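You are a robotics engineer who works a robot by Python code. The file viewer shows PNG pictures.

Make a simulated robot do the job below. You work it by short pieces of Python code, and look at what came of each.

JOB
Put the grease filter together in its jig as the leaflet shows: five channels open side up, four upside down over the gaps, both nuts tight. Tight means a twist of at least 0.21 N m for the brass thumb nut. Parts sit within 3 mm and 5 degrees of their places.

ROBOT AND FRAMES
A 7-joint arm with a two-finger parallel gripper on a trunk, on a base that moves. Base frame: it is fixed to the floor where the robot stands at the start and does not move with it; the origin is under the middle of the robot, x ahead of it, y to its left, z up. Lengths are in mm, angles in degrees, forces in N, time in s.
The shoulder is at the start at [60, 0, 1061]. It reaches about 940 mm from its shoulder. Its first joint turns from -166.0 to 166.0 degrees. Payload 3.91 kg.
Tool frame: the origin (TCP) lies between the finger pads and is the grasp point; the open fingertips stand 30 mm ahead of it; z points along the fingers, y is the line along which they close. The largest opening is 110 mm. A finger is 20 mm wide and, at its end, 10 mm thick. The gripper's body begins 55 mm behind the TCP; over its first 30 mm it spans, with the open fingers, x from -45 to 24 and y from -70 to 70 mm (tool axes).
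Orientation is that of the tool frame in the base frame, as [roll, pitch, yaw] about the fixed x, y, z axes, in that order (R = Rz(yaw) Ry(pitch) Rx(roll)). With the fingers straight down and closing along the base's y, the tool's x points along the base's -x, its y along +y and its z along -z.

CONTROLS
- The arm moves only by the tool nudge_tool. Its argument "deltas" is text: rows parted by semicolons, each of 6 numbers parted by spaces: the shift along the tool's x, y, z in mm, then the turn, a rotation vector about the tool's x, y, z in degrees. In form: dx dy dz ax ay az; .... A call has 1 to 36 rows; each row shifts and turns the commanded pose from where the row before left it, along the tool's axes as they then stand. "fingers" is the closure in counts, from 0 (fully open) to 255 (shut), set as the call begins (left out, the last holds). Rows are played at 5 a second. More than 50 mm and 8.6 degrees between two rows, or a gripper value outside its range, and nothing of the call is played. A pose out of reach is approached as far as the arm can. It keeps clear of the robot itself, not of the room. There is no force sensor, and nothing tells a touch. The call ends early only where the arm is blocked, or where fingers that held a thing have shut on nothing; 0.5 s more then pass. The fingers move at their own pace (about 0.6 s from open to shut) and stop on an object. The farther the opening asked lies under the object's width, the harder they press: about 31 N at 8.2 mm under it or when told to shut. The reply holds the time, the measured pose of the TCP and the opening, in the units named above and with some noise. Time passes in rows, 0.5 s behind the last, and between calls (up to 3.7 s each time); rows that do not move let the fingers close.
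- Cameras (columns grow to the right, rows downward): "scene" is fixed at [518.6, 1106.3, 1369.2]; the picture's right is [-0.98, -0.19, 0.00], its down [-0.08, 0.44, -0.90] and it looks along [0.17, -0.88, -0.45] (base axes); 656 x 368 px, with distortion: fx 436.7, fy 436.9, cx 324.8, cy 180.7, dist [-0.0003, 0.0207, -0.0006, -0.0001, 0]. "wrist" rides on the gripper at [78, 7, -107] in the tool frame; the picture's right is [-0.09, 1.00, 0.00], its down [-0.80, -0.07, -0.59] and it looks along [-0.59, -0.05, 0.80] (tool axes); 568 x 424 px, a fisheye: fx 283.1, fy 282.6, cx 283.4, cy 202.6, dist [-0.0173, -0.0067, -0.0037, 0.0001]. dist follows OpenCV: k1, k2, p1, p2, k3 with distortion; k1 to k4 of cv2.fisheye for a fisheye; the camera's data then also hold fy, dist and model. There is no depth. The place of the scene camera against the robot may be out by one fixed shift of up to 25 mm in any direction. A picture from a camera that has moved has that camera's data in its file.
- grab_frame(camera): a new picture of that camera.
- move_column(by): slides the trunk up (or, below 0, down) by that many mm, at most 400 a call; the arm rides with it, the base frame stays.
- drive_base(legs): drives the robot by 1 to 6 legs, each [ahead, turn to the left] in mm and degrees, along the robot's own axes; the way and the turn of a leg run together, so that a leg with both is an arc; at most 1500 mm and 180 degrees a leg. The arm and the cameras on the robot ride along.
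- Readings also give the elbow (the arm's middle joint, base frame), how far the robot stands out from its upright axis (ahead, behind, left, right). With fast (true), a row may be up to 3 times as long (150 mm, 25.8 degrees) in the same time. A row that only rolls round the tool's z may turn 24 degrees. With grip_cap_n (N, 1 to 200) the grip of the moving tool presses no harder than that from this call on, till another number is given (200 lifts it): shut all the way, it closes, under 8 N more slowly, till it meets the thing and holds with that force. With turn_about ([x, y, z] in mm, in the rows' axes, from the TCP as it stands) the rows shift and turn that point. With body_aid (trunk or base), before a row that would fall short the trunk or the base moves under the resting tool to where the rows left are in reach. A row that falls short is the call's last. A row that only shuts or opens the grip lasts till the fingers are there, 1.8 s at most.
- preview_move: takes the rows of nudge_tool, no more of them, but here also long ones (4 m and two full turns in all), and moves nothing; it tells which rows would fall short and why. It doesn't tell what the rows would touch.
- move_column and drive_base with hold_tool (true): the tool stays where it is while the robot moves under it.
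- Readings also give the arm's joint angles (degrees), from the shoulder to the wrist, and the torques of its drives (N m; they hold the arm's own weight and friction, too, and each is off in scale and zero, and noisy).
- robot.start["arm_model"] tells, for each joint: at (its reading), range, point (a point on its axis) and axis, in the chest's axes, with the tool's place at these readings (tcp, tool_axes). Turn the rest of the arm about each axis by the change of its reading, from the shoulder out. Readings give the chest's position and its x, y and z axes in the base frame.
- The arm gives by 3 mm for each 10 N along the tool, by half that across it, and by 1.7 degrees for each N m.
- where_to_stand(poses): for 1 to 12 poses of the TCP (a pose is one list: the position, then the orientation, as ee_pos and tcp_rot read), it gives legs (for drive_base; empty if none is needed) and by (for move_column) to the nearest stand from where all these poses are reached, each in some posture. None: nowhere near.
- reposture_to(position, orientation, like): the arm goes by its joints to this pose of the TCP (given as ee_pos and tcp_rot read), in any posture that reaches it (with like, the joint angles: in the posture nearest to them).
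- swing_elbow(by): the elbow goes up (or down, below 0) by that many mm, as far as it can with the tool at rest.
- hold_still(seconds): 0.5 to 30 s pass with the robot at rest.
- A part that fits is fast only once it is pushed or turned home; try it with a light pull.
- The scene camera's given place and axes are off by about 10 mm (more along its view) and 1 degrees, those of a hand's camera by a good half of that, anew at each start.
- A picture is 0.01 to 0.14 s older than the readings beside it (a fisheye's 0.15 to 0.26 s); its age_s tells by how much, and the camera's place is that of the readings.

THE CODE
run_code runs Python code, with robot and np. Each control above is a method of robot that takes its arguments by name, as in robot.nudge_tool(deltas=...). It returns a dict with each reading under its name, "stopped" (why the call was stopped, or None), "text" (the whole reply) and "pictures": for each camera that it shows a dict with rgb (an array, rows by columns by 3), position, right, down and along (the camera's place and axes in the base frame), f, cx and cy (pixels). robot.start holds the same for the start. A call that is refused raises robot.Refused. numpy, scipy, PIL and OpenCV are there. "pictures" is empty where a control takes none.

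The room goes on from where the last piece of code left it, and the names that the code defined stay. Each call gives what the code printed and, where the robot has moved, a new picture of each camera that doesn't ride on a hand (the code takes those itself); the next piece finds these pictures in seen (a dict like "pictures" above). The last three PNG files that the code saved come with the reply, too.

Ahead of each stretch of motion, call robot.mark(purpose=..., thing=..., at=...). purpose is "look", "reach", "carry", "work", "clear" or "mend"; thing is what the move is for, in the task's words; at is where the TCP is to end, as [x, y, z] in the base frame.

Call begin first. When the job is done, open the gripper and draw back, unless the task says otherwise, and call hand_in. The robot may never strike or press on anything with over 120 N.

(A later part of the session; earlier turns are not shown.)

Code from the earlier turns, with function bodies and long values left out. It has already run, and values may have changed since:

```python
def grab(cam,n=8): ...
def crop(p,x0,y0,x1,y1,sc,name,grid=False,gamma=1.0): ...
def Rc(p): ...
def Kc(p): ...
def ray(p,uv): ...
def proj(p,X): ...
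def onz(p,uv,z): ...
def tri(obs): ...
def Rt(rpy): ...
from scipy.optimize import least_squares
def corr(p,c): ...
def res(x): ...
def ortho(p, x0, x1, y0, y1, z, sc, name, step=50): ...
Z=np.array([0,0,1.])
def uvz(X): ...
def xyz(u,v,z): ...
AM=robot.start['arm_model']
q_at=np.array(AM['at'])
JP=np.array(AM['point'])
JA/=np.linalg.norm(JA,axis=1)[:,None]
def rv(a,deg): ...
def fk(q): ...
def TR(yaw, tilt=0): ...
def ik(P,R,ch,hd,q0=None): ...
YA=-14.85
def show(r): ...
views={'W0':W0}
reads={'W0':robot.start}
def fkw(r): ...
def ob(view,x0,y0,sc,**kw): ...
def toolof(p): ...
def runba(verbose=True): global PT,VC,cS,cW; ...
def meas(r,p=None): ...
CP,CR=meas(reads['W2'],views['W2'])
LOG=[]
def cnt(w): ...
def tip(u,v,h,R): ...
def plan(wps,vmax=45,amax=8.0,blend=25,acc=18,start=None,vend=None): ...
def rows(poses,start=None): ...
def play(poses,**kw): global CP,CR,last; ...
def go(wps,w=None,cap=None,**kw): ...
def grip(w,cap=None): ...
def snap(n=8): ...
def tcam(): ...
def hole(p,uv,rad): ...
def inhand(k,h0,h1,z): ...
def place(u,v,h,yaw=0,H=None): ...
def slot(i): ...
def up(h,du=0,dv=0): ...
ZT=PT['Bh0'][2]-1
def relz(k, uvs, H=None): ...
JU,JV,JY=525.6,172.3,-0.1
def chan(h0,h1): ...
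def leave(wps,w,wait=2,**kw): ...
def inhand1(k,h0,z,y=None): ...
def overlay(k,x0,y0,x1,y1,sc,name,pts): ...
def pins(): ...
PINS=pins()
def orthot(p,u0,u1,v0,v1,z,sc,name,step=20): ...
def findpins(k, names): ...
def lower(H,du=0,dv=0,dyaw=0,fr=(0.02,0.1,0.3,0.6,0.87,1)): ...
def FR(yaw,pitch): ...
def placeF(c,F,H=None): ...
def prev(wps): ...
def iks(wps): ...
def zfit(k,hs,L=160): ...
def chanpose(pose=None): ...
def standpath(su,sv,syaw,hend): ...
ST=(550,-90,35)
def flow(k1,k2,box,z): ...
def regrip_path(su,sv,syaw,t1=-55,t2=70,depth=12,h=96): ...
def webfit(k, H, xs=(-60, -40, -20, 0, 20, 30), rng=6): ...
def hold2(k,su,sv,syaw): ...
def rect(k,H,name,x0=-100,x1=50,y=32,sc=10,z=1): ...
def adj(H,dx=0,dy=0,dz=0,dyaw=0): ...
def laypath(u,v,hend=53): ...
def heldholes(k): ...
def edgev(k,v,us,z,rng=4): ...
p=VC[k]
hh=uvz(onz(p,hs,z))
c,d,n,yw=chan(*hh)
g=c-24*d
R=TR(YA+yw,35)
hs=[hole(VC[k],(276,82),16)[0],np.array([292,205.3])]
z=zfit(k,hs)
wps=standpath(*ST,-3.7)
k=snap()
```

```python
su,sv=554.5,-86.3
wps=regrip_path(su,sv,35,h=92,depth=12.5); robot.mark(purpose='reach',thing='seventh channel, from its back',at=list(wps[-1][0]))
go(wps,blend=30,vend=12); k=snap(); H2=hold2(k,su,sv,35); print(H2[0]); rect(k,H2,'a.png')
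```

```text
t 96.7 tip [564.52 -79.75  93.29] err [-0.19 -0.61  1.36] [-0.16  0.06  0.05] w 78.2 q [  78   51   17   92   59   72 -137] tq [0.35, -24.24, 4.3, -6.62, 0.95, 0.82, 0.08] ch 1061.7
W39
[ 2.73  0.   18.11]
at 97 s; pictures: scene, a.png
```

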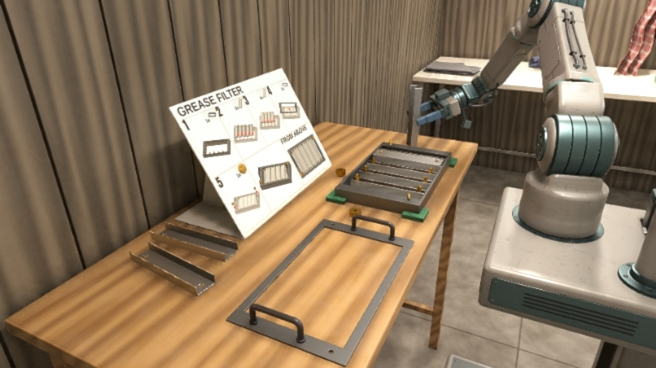

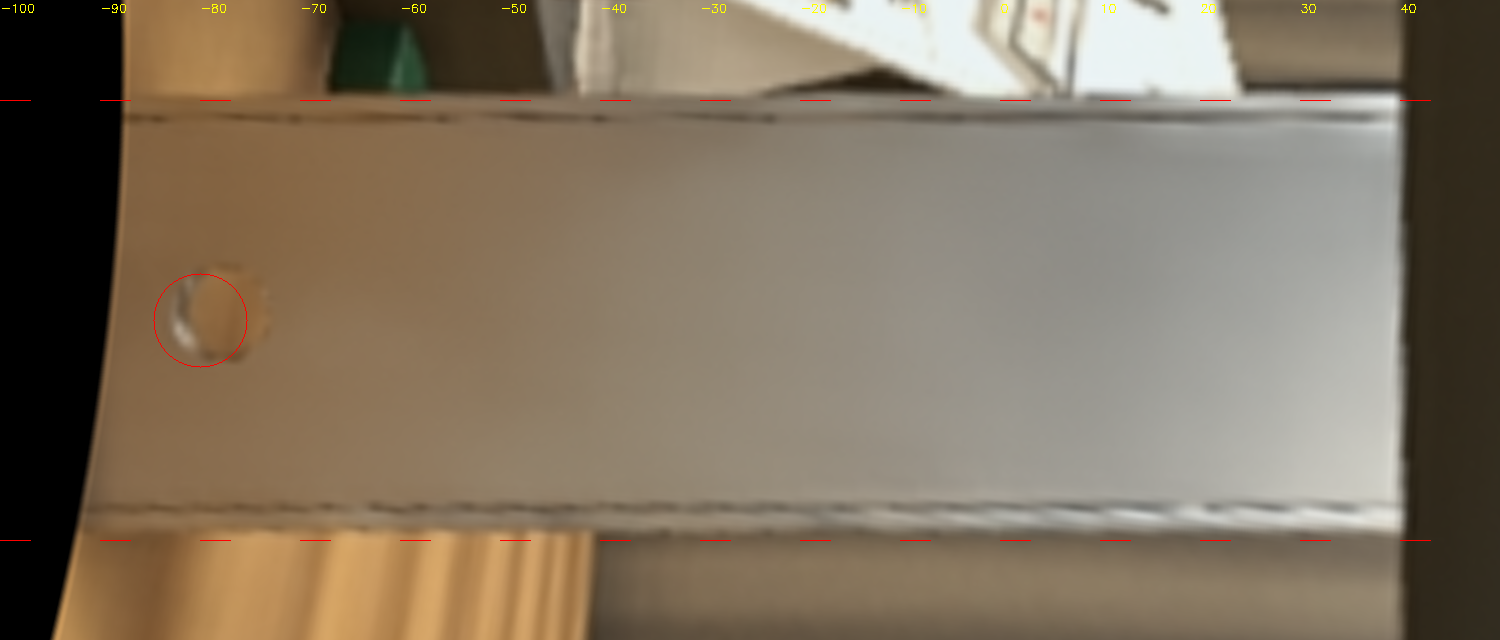

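```python
grip(0); assert 42<last['width']<45; HOLD=adj(H2,1.0,0,-1.8,0)
u,v=slot(1.5); wps=laypath(u-.3,v-.6); robot.mark(purpose='carry',thing='seventh channel, upside down',at=list(place(u,v,29,JY)[0]))
go(wps,blend=12,vend=7); k=snap(); overlay(k,0,0,568,260,3,'a.png',list(PINS.values())); print(heldholes(k),u,v); rect(k,HOLD,'b.png')
d=findpins(k,['qN0','qN2']); print(heldholes(k)-[*d,0]); overlay(k,150,0,420,70,6,'c.png',list(PINS.values()))
```

```text
t 97.7 tip [564.41 -79.7   93.5 ] err [-0.3  -0.59  1.52] [-0.1 -0.   0.1] w 43.0 q [  78   51   17   92   59   72 -137] tq [0.3, -23.06, 3.89, -6.77, 0.76, 0.77, -0.02] ch 1061.7
t 101.5 tip [523.24 143.55  44.79] err [0.52 0.93 2.09] [-0.19 -0.02 -0.03] w 43.0 q [ 10  32 -13 109  -1  59 -21] tq [0.24, -19.28, 0.05, -6.67, -0.02, 0.43, 0.03] ch 1061.7
W40
[[445.76 143.18  55.05]
 [605.76 142.83  55.05]] 525.549385477389 143.3
qN0 [179.85  43.6 ] score 27 seen-known [ 0.43 -0.34]
qN2 [375.32  27.31] score 33 seen-known [-0.75 -1.47]
[[445.92 144.09  55.05]
 [605.92 143.74  55.05]]
at 102 s; pictures: scene, a.png, b.png, c.png
```

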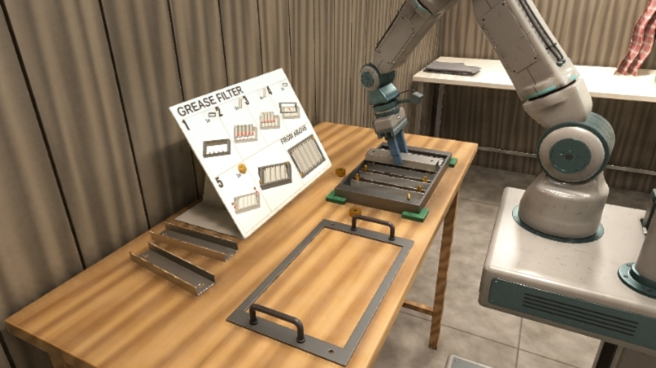

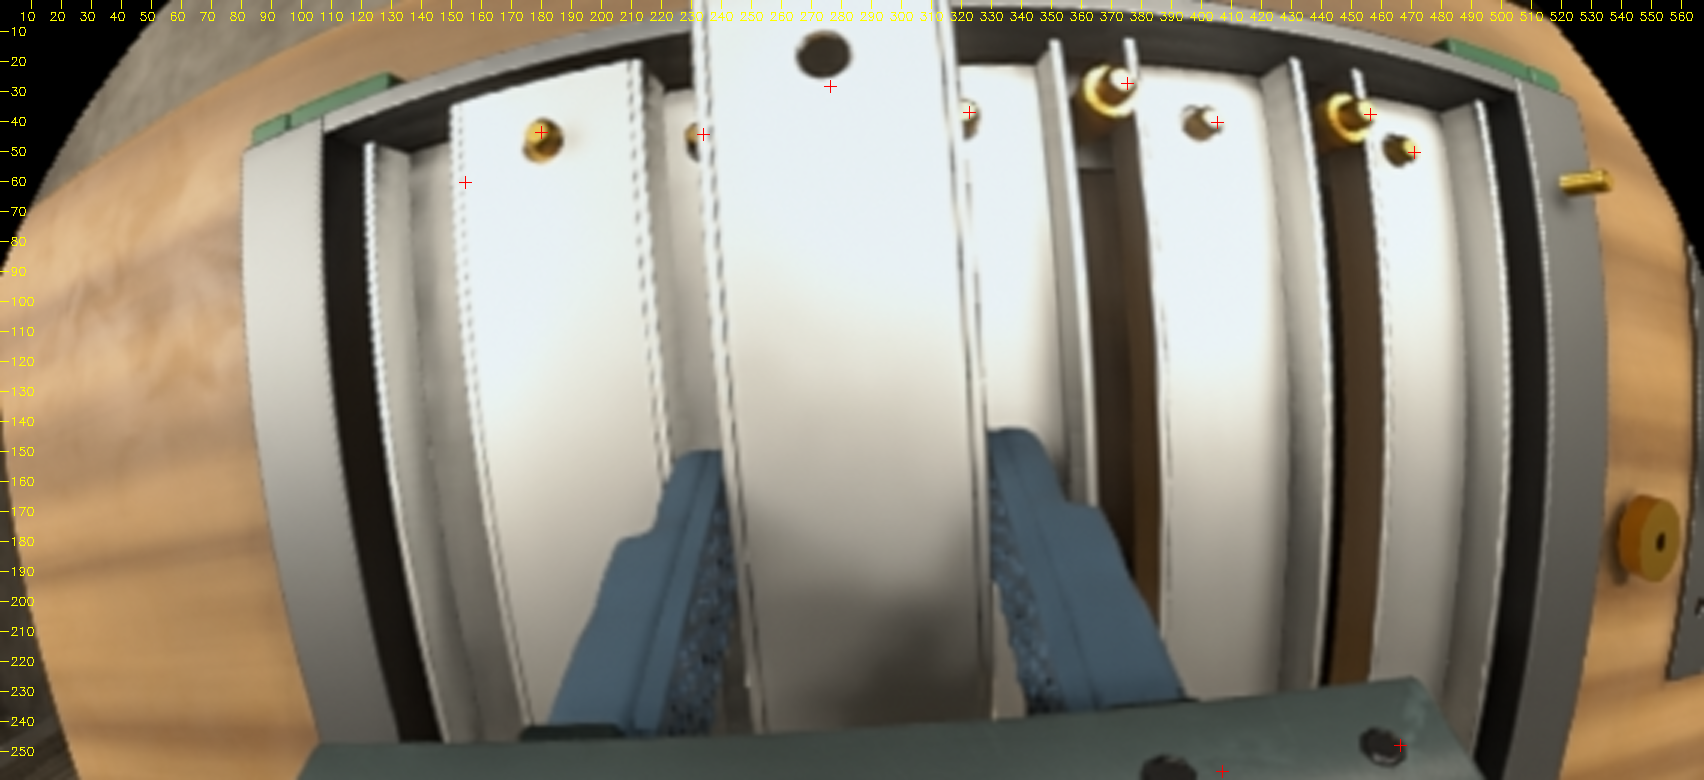

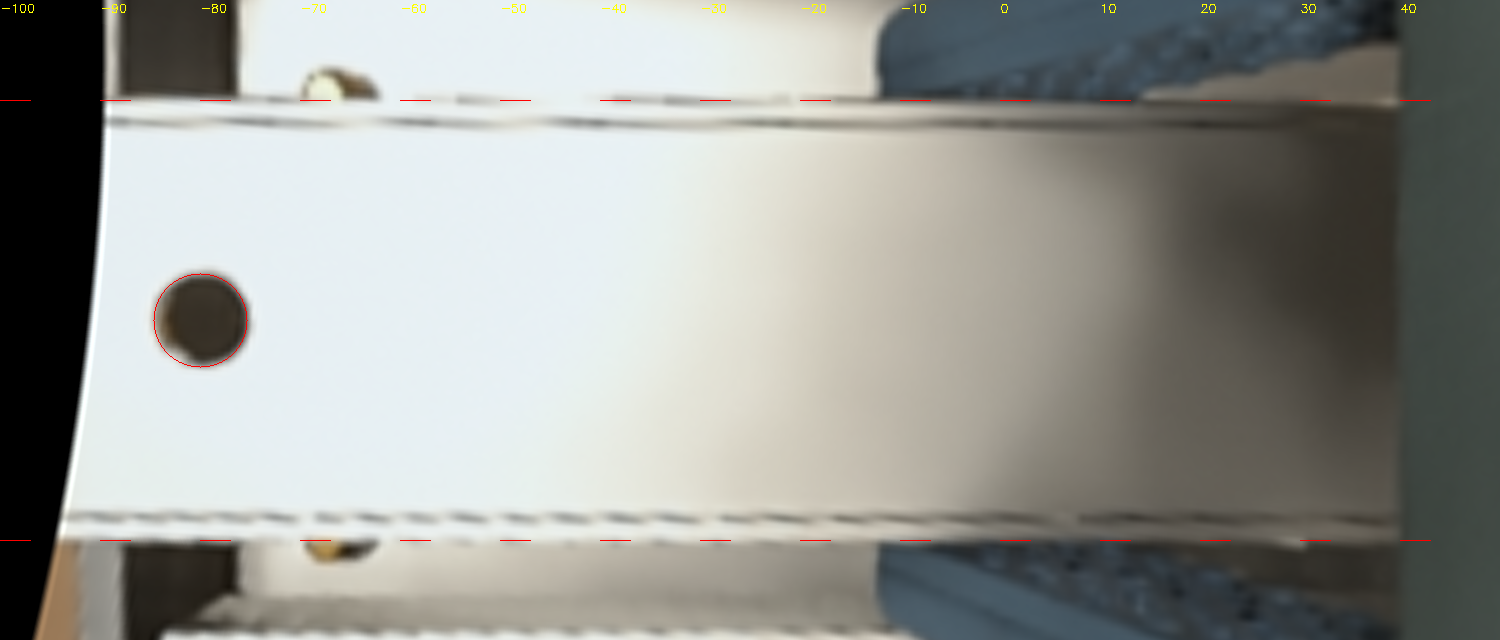

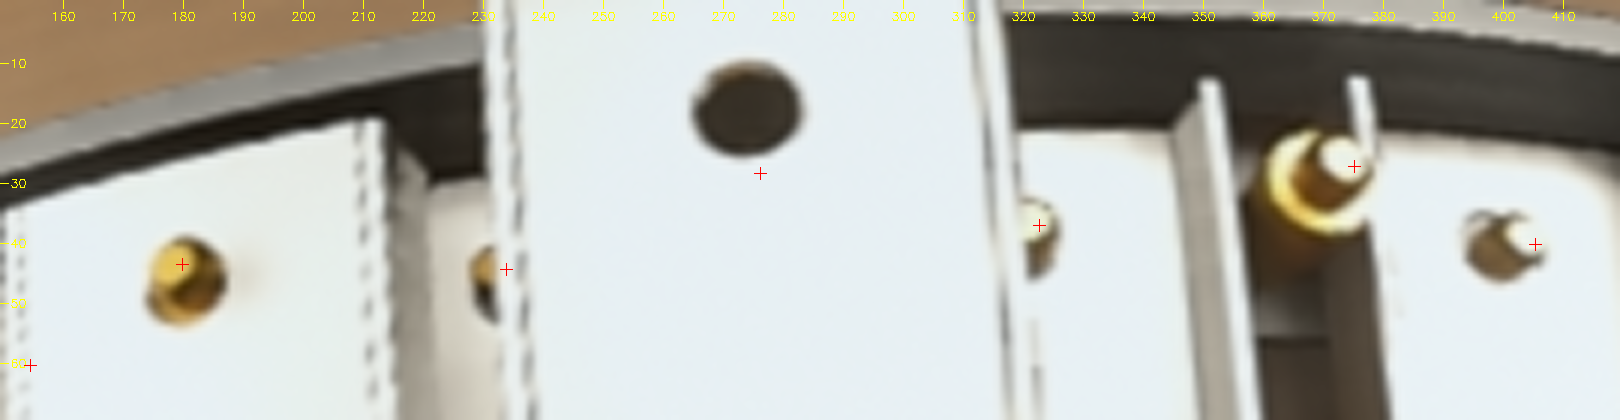

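```python
lower(25,-0.5,-0.7,fr=(0.04,0.22,0.55,0.85,1)); k=snap(); print(heldholes(k)); rect(k,HOLD,'b.png'); crop(grab('scene'),320,110,470,220,7,'c.png',10)
S=VC['S0']; print('I',uvz(onz(S,[(200.6,284.6),(145,255.4)],ZT+1)))
print('H',uvz(onz(S,[(225,261.2),(237.7,249.4),(151,238.6)],ZT)),uvz(onz(S,[(163.7,233.8),(225.5,252.3)],ZT+1)),uvz(onz(S,[(149.3,230.5),(164.7,222.3),(237,241.7),(224,253.5)],ZT+20)))
print('leaflet',uvz(onz(S,[(244,238.5)],ZT+2)),uvz(onz(VC['W16'],[(242,229)],ZT+2)),uvz(onz(VC['W1'],[(113.6,193)],ZT+2)))
orthot(S,380,960,420,960,ZT+1,2,'a.png',40);
```

```text
t 102.8 tip [522.18 142.    20.3 ] err [-0.04  0.11  2.6 ] [-0.17 -0.01  0.18] w 43.0 q [ 10  34 -13 110   0  55 -21] tq [1.24, -18.16, -1.0, -6.01, -0.16, 0.57, 0.16] ch 1061.8
W41
[[444.75 141.62  30.33]
 [604.75 141.85  30.32]]
I [[704.19 742.07 859.18]
 [862.03 720.25 859.18]]
H [[709.46 666.38 858.18]
 [711.2  623.59 858.18]
 [898.29 670.11 858.18]] [[886.68 645.87 859.18]
 [726.03 643.36 859.18]] [[898.04 670.22 878.18]
 [893.37 631.92 878.18]
 [709.26 625.38 878.18]
 [707.35 668.71 878.18]]
leaflet [[721.19 588.08 860.18]] [[718.7  588.02 860.18]] [[721.6  587.47 860.18]]
at 103 s; pictures: scene, b.png, c.png, a.png
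```

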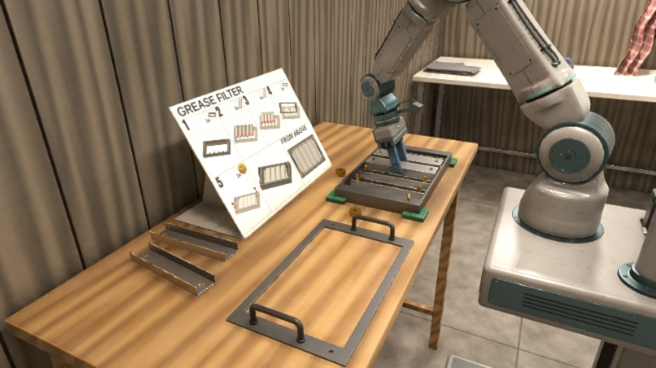

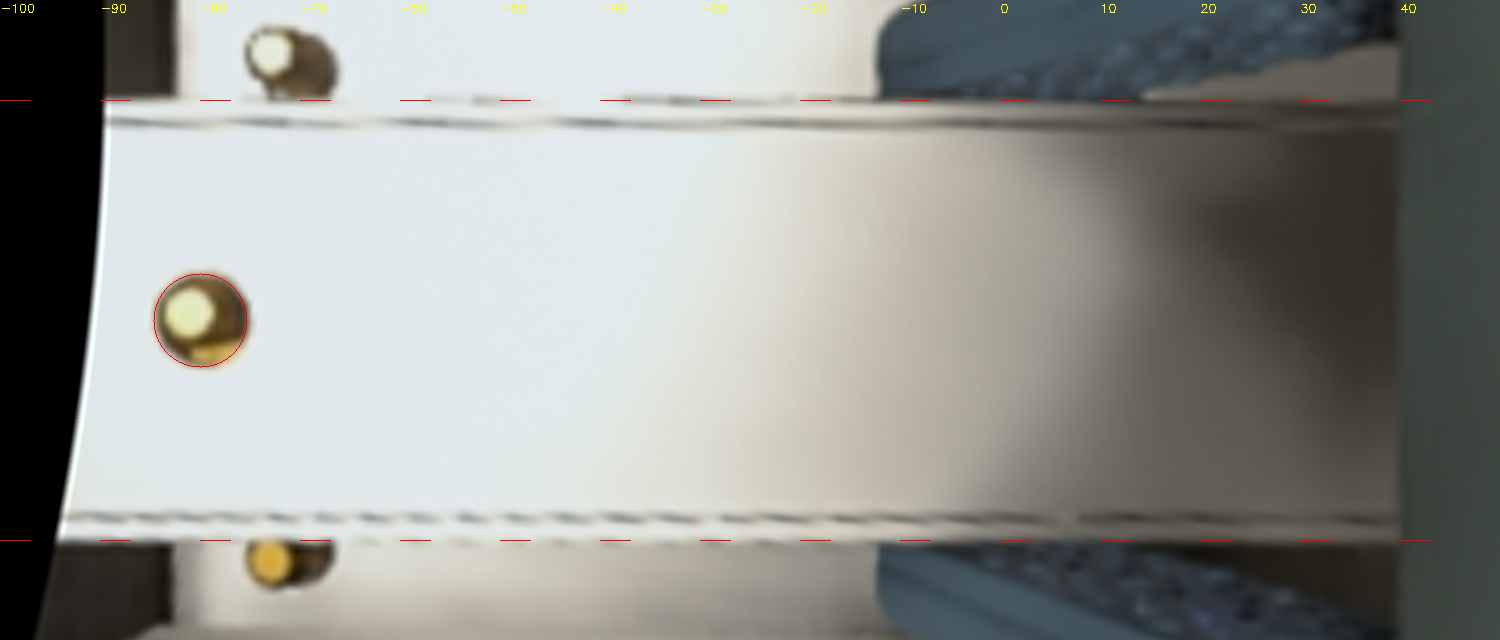

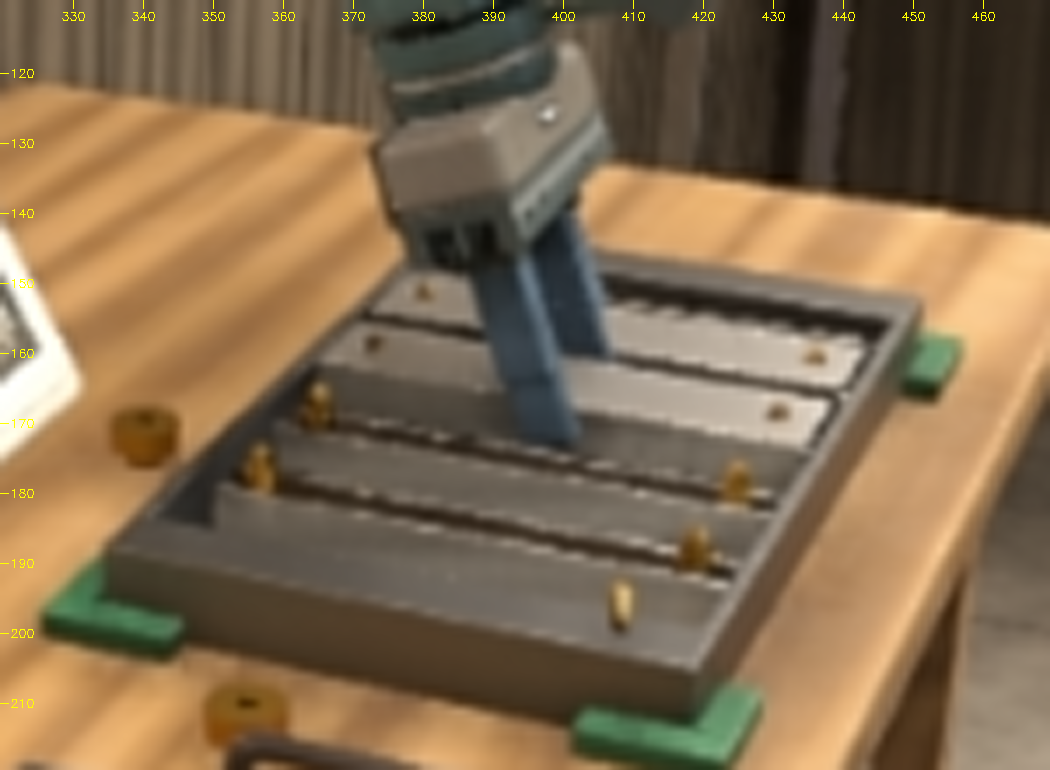

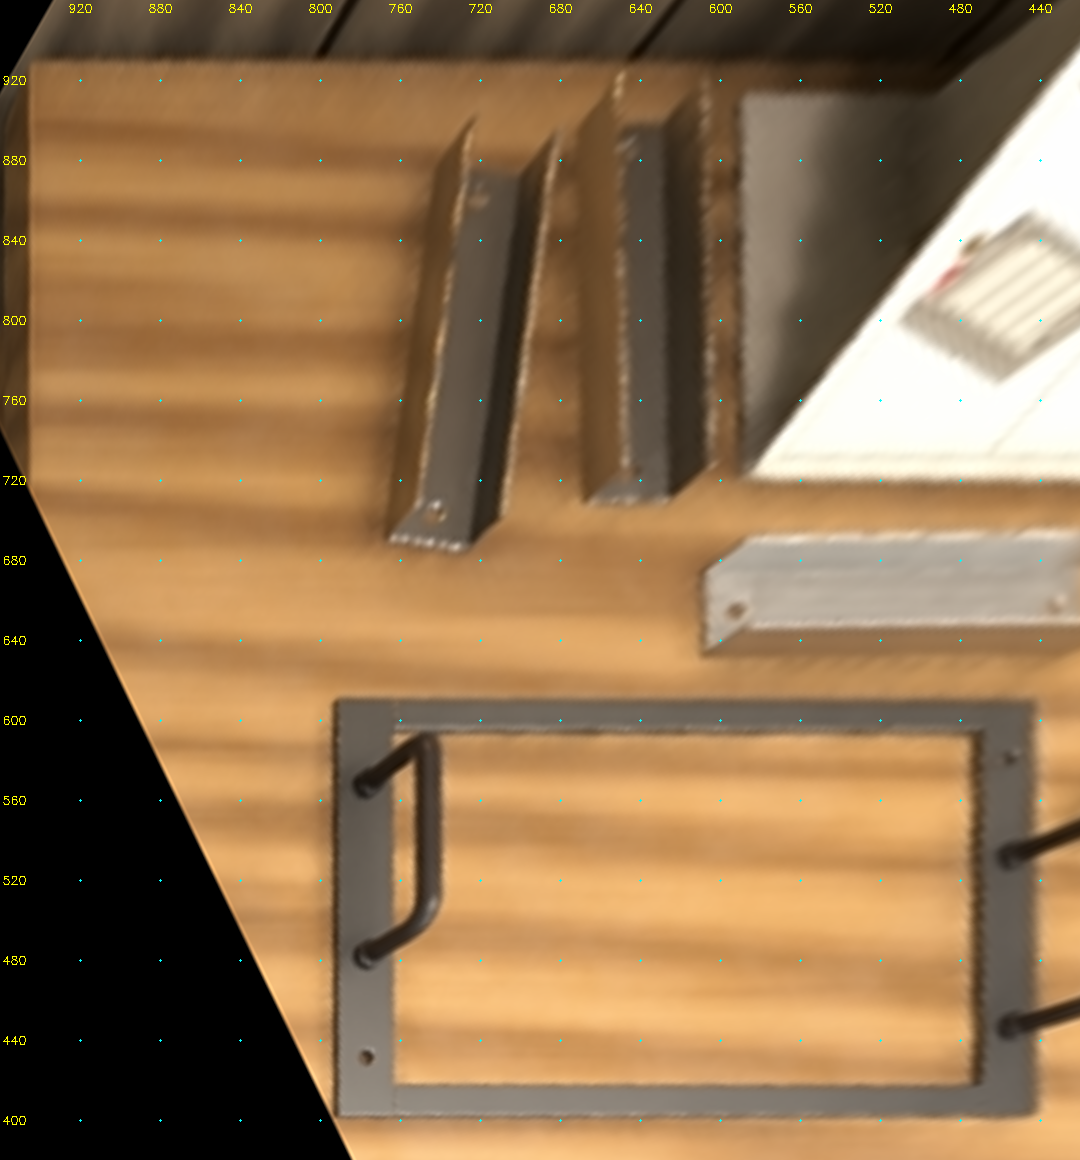

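```python
e0,e1=(704,742),(862.5,720.2); c,d,n,yw=chan(e0,e1); g=c-23*d; R=TR(YA+yw,35); ST=(535,670,-35)
wps=[up(58),tip(620,470,90,TR(YA+yw/2,5)),tip(g[0]-45,g[1]-20,70,R),tip(*g,42,R)]
chk=wps+[tip(*g,9,R),tip(650,700,120,TR(YA-20,-10)),tip(535,670,121,TR(YA-35,-55))]+regrip_path(*ST)+[tip(530,520,135,TR(YA-17,25)),tip(526,201,70,TR(YA,-20))]
t=robot.preview_move(deltas=rows(chk))['text']; print(t); assert 'every row' in t
robot.mark(purpose='clear',thing='seventh channel',at=list(up(30)[0]))
grip(49)
robot.mark(purpose='reach',thing='eighth channel',at=list(tip(*g,9,R)[0]))
go(wps,blend=20,vend=12); k=snap(); crop(views[k],0,0,568,260,3,'a.png',20);
p=VC[k]; pr=proj(p,[xyz(*e0,ZT+1),xyz(*e1,ZT+1)]); print(pr); crop(grab('scene'),320,110,470,220,7,'c.png',10);
```

```text
every row is in reach
t 103.4 tip [522.2  141.1   19.05] err [-0.06 -0.79  1.37] [-0.19 -0.07  0.14] w 49.1 q [ 10  34 -13 110   0  55 -21] tq [0.27, -18.95, -0.25, -6.33, 0.08, 0.43, 0.04] ch 1061.7
t 107.6 tip [760.9  732.64  41.75] err [ 0.49 -1.51 -0.22] [-0.    0.12 -0.28] w 49.1 q [-55  58 -23  66 -13  37  63] tq [-0.11, -27.22, -2.6, -8.16, -0.25, -0.31, 0.08] ch 1061.6
W42
[[276.46  29.16]
 [291.66 172.5 ]]
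at 108 s; pictures: scene, a.png, c.png
```

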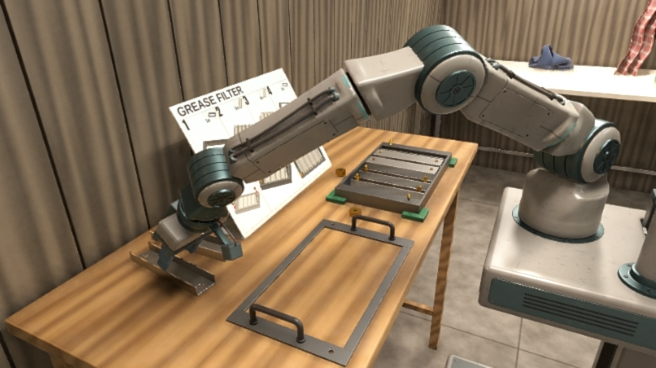

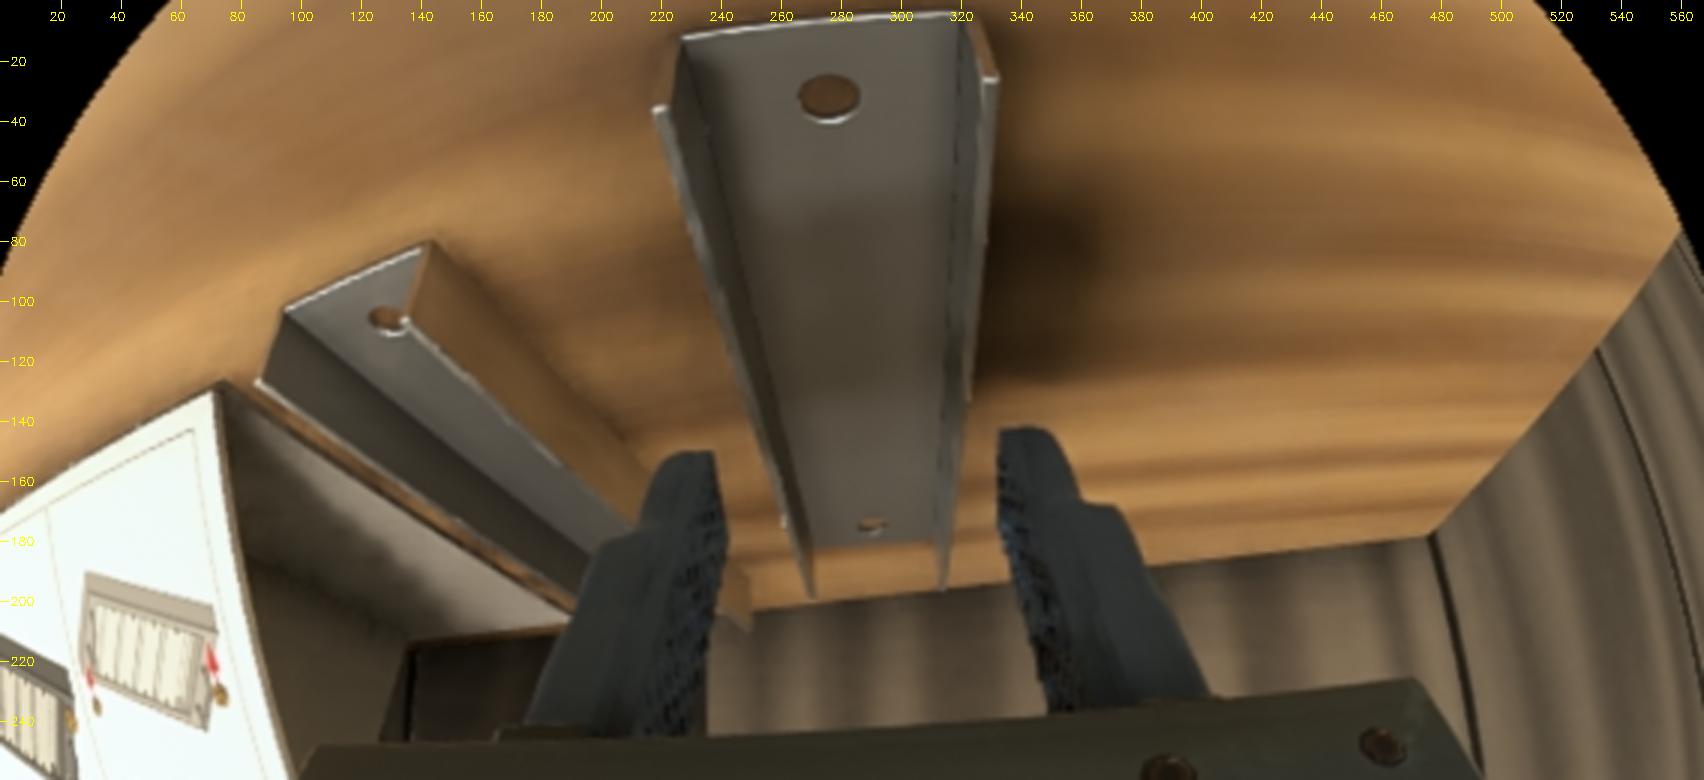

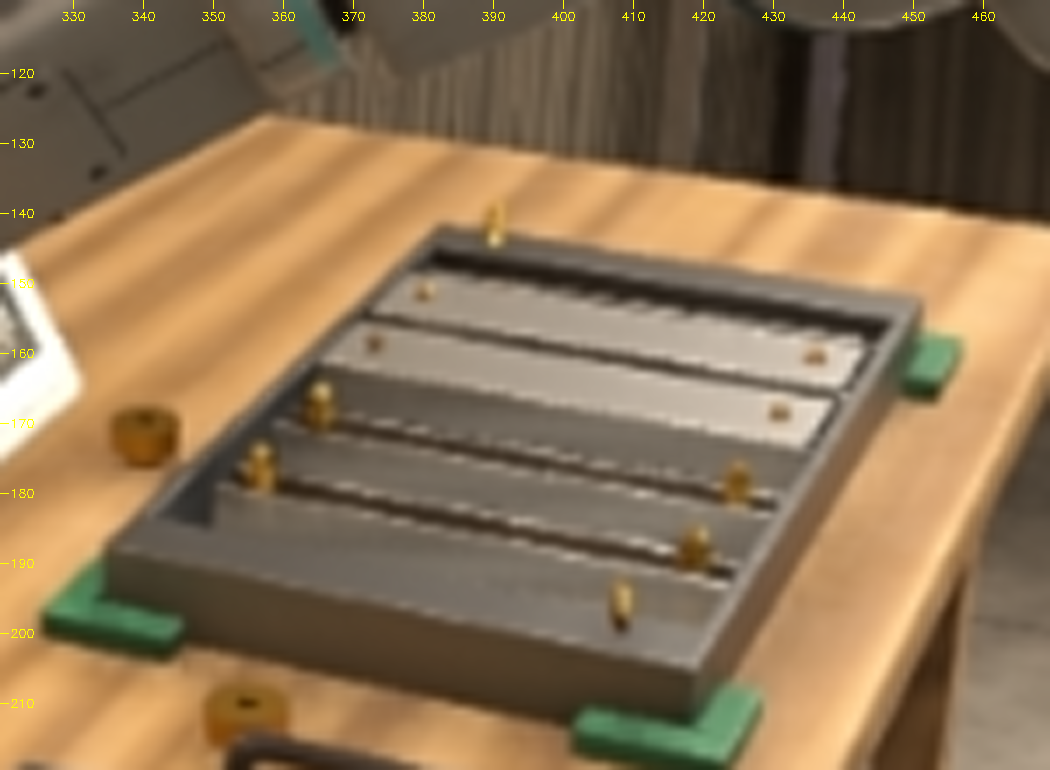

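```python
hs=[hole(p,(276,31),14)[0],np.array([290.6,173.8])]; z=zfit(k,hs); hh=uvz(onz(p,hs,z)); print(hh,z-ZT)
print('H',uvz(onz(p,[(128.5,105.3)],z)),uvz(onz(p,[(86,127),(135,106.5),(250,209.5)],z+19)))
c,d,n,yw=chan(*hh); g=c-24*d; R=TR(YA+yw,35); print(g,yw); assert abs(yw+8)<1.5
go([tip(g[0],g[1]+.7,9.5,R)],w=54,acc=10,vend=8)
grip(0); k=snap(); crop(views[k],150,20,420,250,5,'a.png',10);
```

```text
[[704.57 741.51 860.14]
 [862.98 719.05 860.14]] 1.9616154895454656
H [[725.82 642.65 860.14]] [[711.39 623.68 879.14]
 [710.93 665.03 879.14]
 [897.61 668.02 879.14]]
[760.01 733.65] -8.070324633924468
t 108.9 tip [760.19 733.88   9.09] err [ 0.23 -0.46 -0.37] [-0.01  0.12 -0.03] w 54.2 q [-55  61 -24  66 -13  35  65] tq [0.45, -27.14, -2.45, -8.44, -0.14, -0.32, 0.1] ch 1061.6
t 110.1 tip [760.67 734.04   8.83] err [ 0.72 -0.31 -0.62] [-0.03  0.15  0.04] w 43.4 q [-55  61 -24  66 -13  35  65] tq [-0.49, -26.87, -2.91, -7.89, -0.23, -0.35, 0.16] ch 1061.6
W43
at 110 s; pictures: scene, a.png
```

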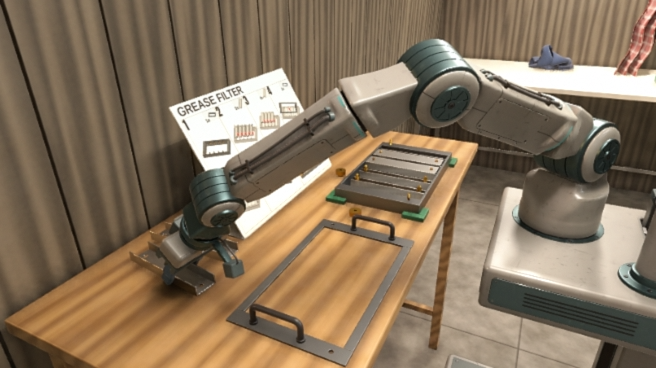

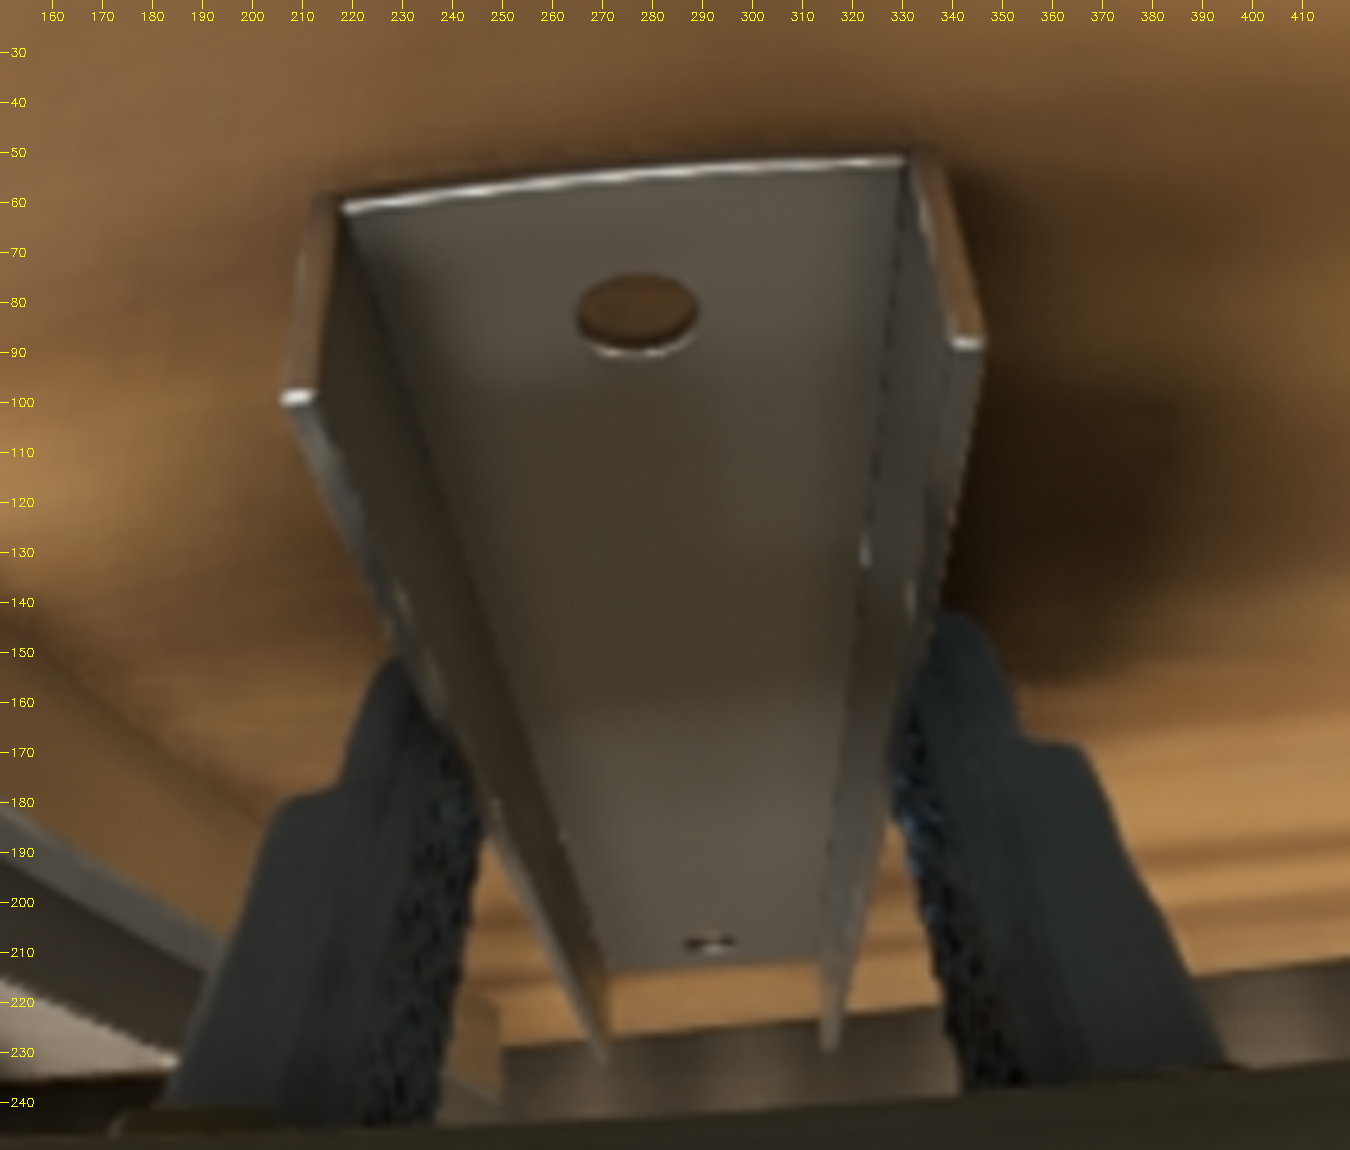

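```python
def kin(q):
    R=np.eye(3); t=np.zeros(3); pts=[]; ax=[]
    for i in range(7):
        pts.append(R@JP[i]+t); ax.append(R@JA[i]); Ri=rv(JA[i],q[i]-q_at[i]); t=R@(JP[i]-Ri@JP[i])+t; R=R@Ri
    return np.array(pts)/1e3,np.array(ax),(R@np.array(AM['tcp'])+t)/1e3,R@np.array(AM['tool_axes']).T
def regs(q):
    pts,ax,P,R=kin(q); o=[]
    for j in range(7):
        f=lambda r: ax[j]@np.cross(r,Z)
        x=[1,f(pts[5]-pts[j]),f(R[:,2]),f(R[:,0])]
        if j<3: x.append(f(pts[3]-pts[j]))
        if j<4: x.append(f(ax[4]))
        o.append(x)
    return o
def fitgrav(rs):
    global GM; GM=[]; A=[regs(r['joint angles']) for r in rs]
    for j in range(7):
        X=np.array([a[j] for a in A]); y=np.array([r['joint torques'][j] for r in rs])
        o=least_squares(lambda t:np.r_[X@t-y,1e-3*t],np.zeros(X.shape[1]),loss='soft_l1',f_scale=[.3,.3,.3,.3,.08,.08,.04][j]); GM.append(o.x); print(j,o.x,1.48*np.median(abs(X@o.x-y)))
def ext(r=None):
    r=r or last; a=regs(r['joint angles']); e=np.array(r['joint torques'])-[GM[j]@a[j] for j in range(7)]
    pts,ax,P,R=kin(r['joint angles']); J=np.cross(ax,P+.03*R[:,2]-pts); s=np.array([.35,.45,.35,.35,.09,.1,.04])
    F=np.linalg.lstsq(J/s[:,None],-e/s,rcond=None)[0]; print('resid',e,'force on tip (chest axes)',F); return F
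fitgrav([l[2] for l in LOG]); ext(reads['W29']); ext(reads['W37']); ext(reads['W38'])
hs=[hole(VC[k],(277,81),16)[0],np.array([291.5,206.6])]; z=zfit(k,hs); print(z-ZT); HOLD=inhand(k,*hs,z)
wps=standpath(*ST,-2.5)
robot.mark(purpose='carry',thing='eighth channel, to stand it on end for turning over',at=list(wps[-1][0]))
go(wps,blend=14,vend=4); k=snap(); crop(views[k],0,0,568,260,3,'a.png',20); print(chanpose(toolof(views[k]))); ext();
```

```text
0 [0.29 0.   0.   0.   0.   0.  ] 0.3108
1 [ -6.31 -78.87   1.42   0.74 127.38  35.43] 0.5661440685535559
2 [ 1.01 41.72  0.95 -0.1  44.29 -7.8 ] 0.23658405279893552
3 [-1.18 38.86  1.48  0.34 -5.87] 0.2938309896428935
4 [ 0.16 -0.14  1.25  0.01] 0.07403328313434467
5 [-0.01  0.    1.24  0.04] 0.06479516282417719
6 [ 0.07 -6.71  0.    8.55] 0.04375708507175306
resid [ 0.18  1.89  0.78  0.17  0.18 -0.19  0.05] force on tip (chest axes) [0.11 0.45 2.14]
resid [ 0.62  0.83  0.27  1.2   0.22 -0.06  0.04] force on tip (chest axes) [1.3  0.37 2.11]
resid [-0.11  0.38  0.15 -0.28 -0.03  0.08  0.01] force on tip (chest axes) [-0.04 -0.22 -0.25]
0.8139810511122505
holes [706.46 741.59 858.99] [864.87 719.03 858.99] 160.00000000000003
in hand [-16.29  -0.16  51.19] [-0.82 -0.    0.57]
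t 114.5 tip [541.67 665.21 118.76] err [ 0.24 -0.27  0.76] [-0.23  0.    0.22] w 43.4 q [-19  46   8  81  40  86  46] tq [-0.01, -25.0, 2.54, -7.43, 0.89, 0.83, 0.08] ch 1061.6
W44
(array([535.07, 669.11,  92.96]), np.float64(-34.808456225522505), np.float64(89.26590817006401), np.float64(-0.20761516100038646))
resid [-0.3  -0.7   0.1   0.05 -0.01  0.12  0.02] force on tip (chest axes) [ 0.39  0.18 -0.53]
at 115 s; pictures: scene, a.png
```

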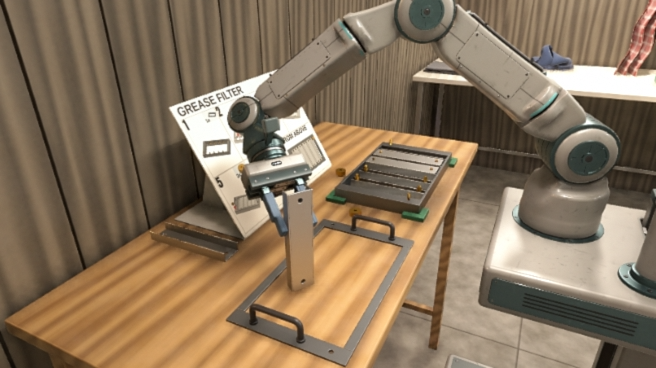

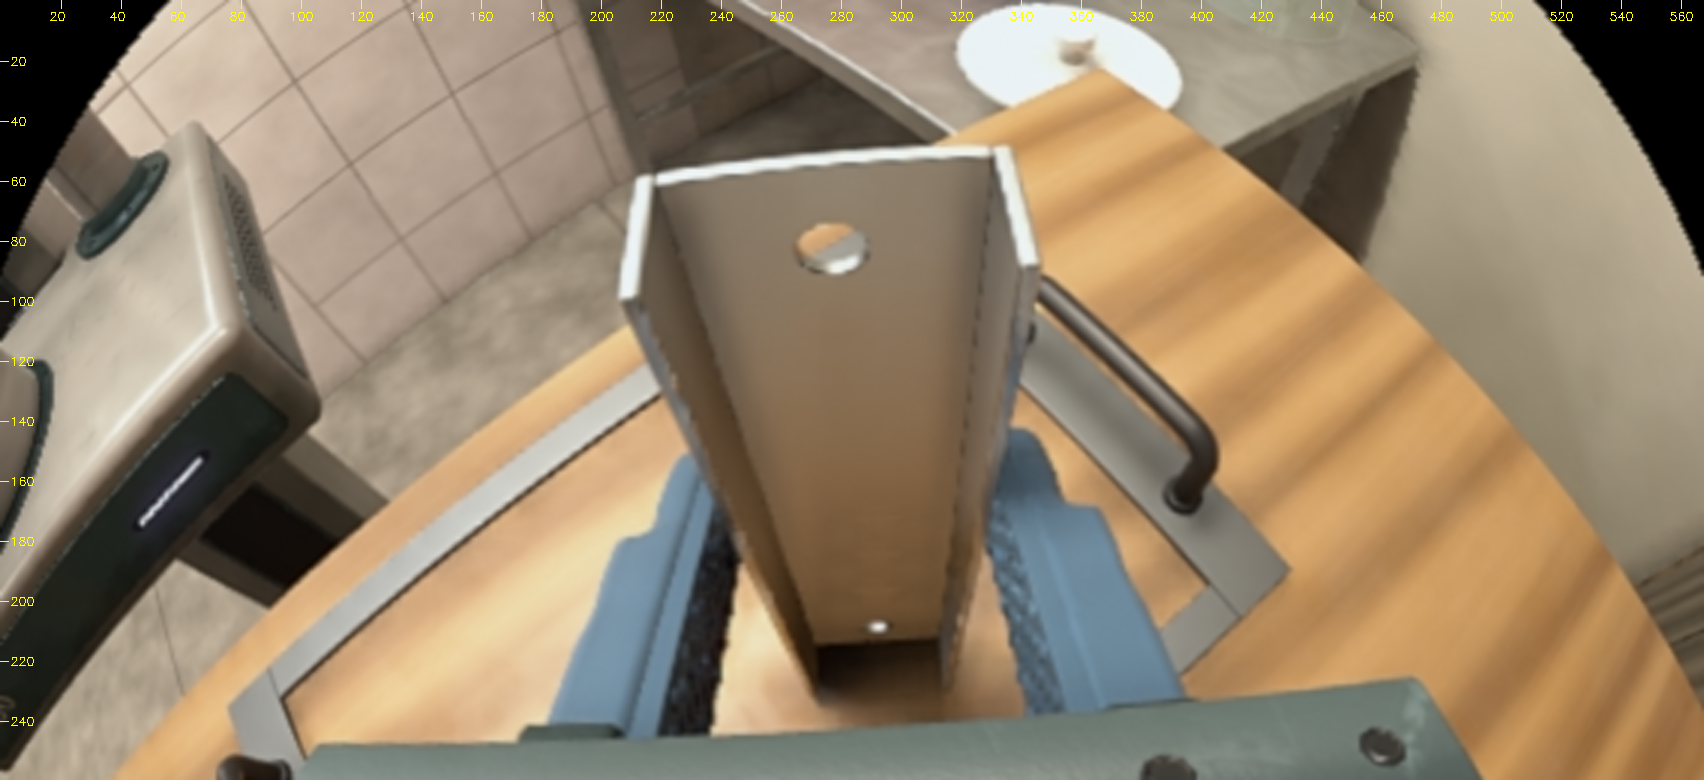

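```python
play([up(-1.3),up(-2)]); ext(); print(chanpose(meas(last)))
```

```text
t 115.1 tip [541.93 665.02 118.67] err [ 0.5  -0.46  2.66] [-0.21 -0.    0.24] w 43.4 q [-19  47   8  81  40  86  46] tq [-1.48, -20.8, 2.28, -6.61, 0.46, -0.02, 0.09] ch 1061.7
resid [-1.77  3.52 -0.16  0.87 -0.44 -0.73  0.03] force on tip (chest axes) [ 1.38 -2.35  6.24]
(array([535.43, 669.27,  93.09]), np.float64(-34.75535238396168), np.float64(89.27547769865313), np.float64(-0.1708919880342928))
at 115 s; pictures: scene
```

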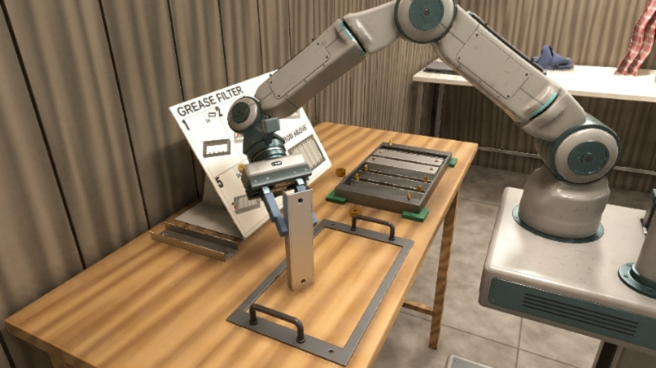

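```python
a=np.radians(-35); play([placeF((535-0.8*np.cos(a),670-0.8*np.sin(a),91.4),FR(-35,90.0))]); ext()
robot.mark(purpose='clear',thing='eighth channel, standing on end',at=list(CP))
grip(78); k=snap(); crop(views[k],0,0,568,260,2,'a.png',20); overlay(k,40,100,460,260,4,'b.png',[PT[n] for n in PT if n[0]=='l'])
```

```text
t 115.5 tip [541.96 665.1  118.26] err [ 0.9  -0.69  1.52] [-0.24 -0.24  0.21] w 43.4 q [-19  47   8  81  40  86  46] tq [-0.55, -23.1, 2.93, -6.78, 0.83, 0.32, 0.06] ch 1061.6
resid [-0.84  1.23  0.45  0.68 -0.07 -0.39 -0.01] force on tip (chest axes) [ 0.74 -1.69  2.72]
t 116.1 tip [540.76 667.16 117.68] err [-0.14  1.49  0.85] [-0.47  0.18  0.36] w 78.5 q [-19  47   8  81  40  86  46] tq [0.18, -23.39, 2.64, -7.4, 0.9, 0.74, 0.01] ch 1061.6
W45
at 116 s; pictures: scene, a.png, b.png
```

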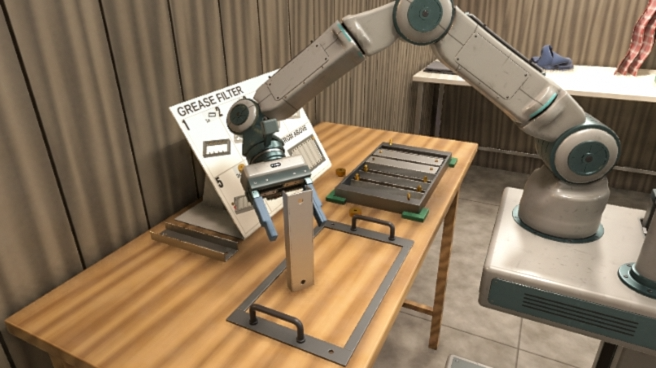

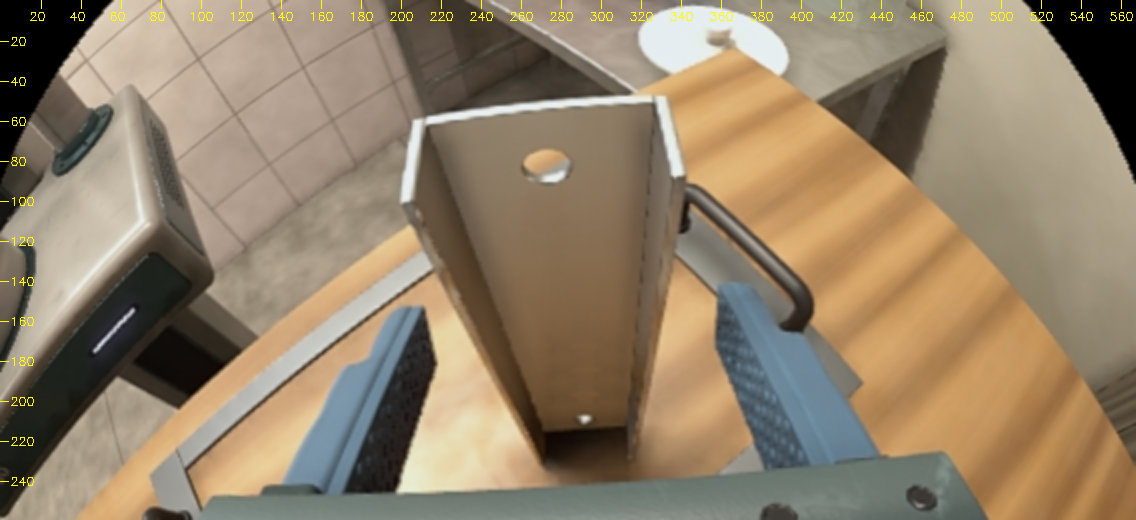

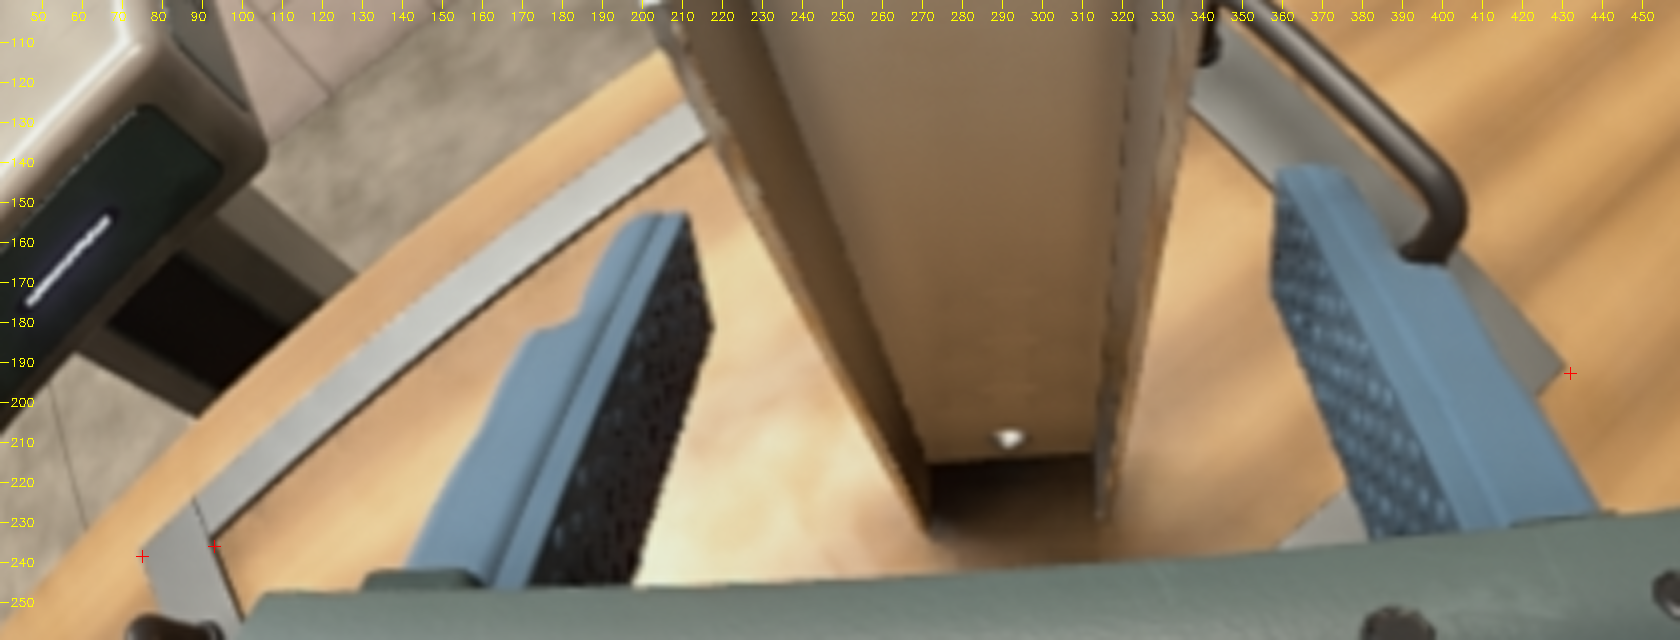

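```python
su,sv=535+4.5*np.cos(a),669.5+4.5*np.sin(a)
wps=regrip_path(su,sv,-35,h=93,depth=13); t=robot.preview_move(deltas=rows(wps))['text']; assert 'every row' in t,t
robot.mark(purpose='reach',thing='eighth channel, from its back',at=list(wps[-1][0]))
go(wps,blend=30,vend=12); k=snap(); H2=hold2(k,su,sv,-35); print(H2[0]); rect(k,H2,'a.png')
```

```text
t 120.5 tip [548.86 660.29  93.35] err [-0.49  0.78  0.4 ] [0.02 0.1  0.11] w 78.5 q [-91  52 -36 100 -49  60 134] tq [0.69, -21.52, -4.18, -5.27, -0.57, 0.71, 0.07] ch 1061.6
W46
[ 2.63  0.   18.06]
at 121 s; pictures: scene, a.png
```

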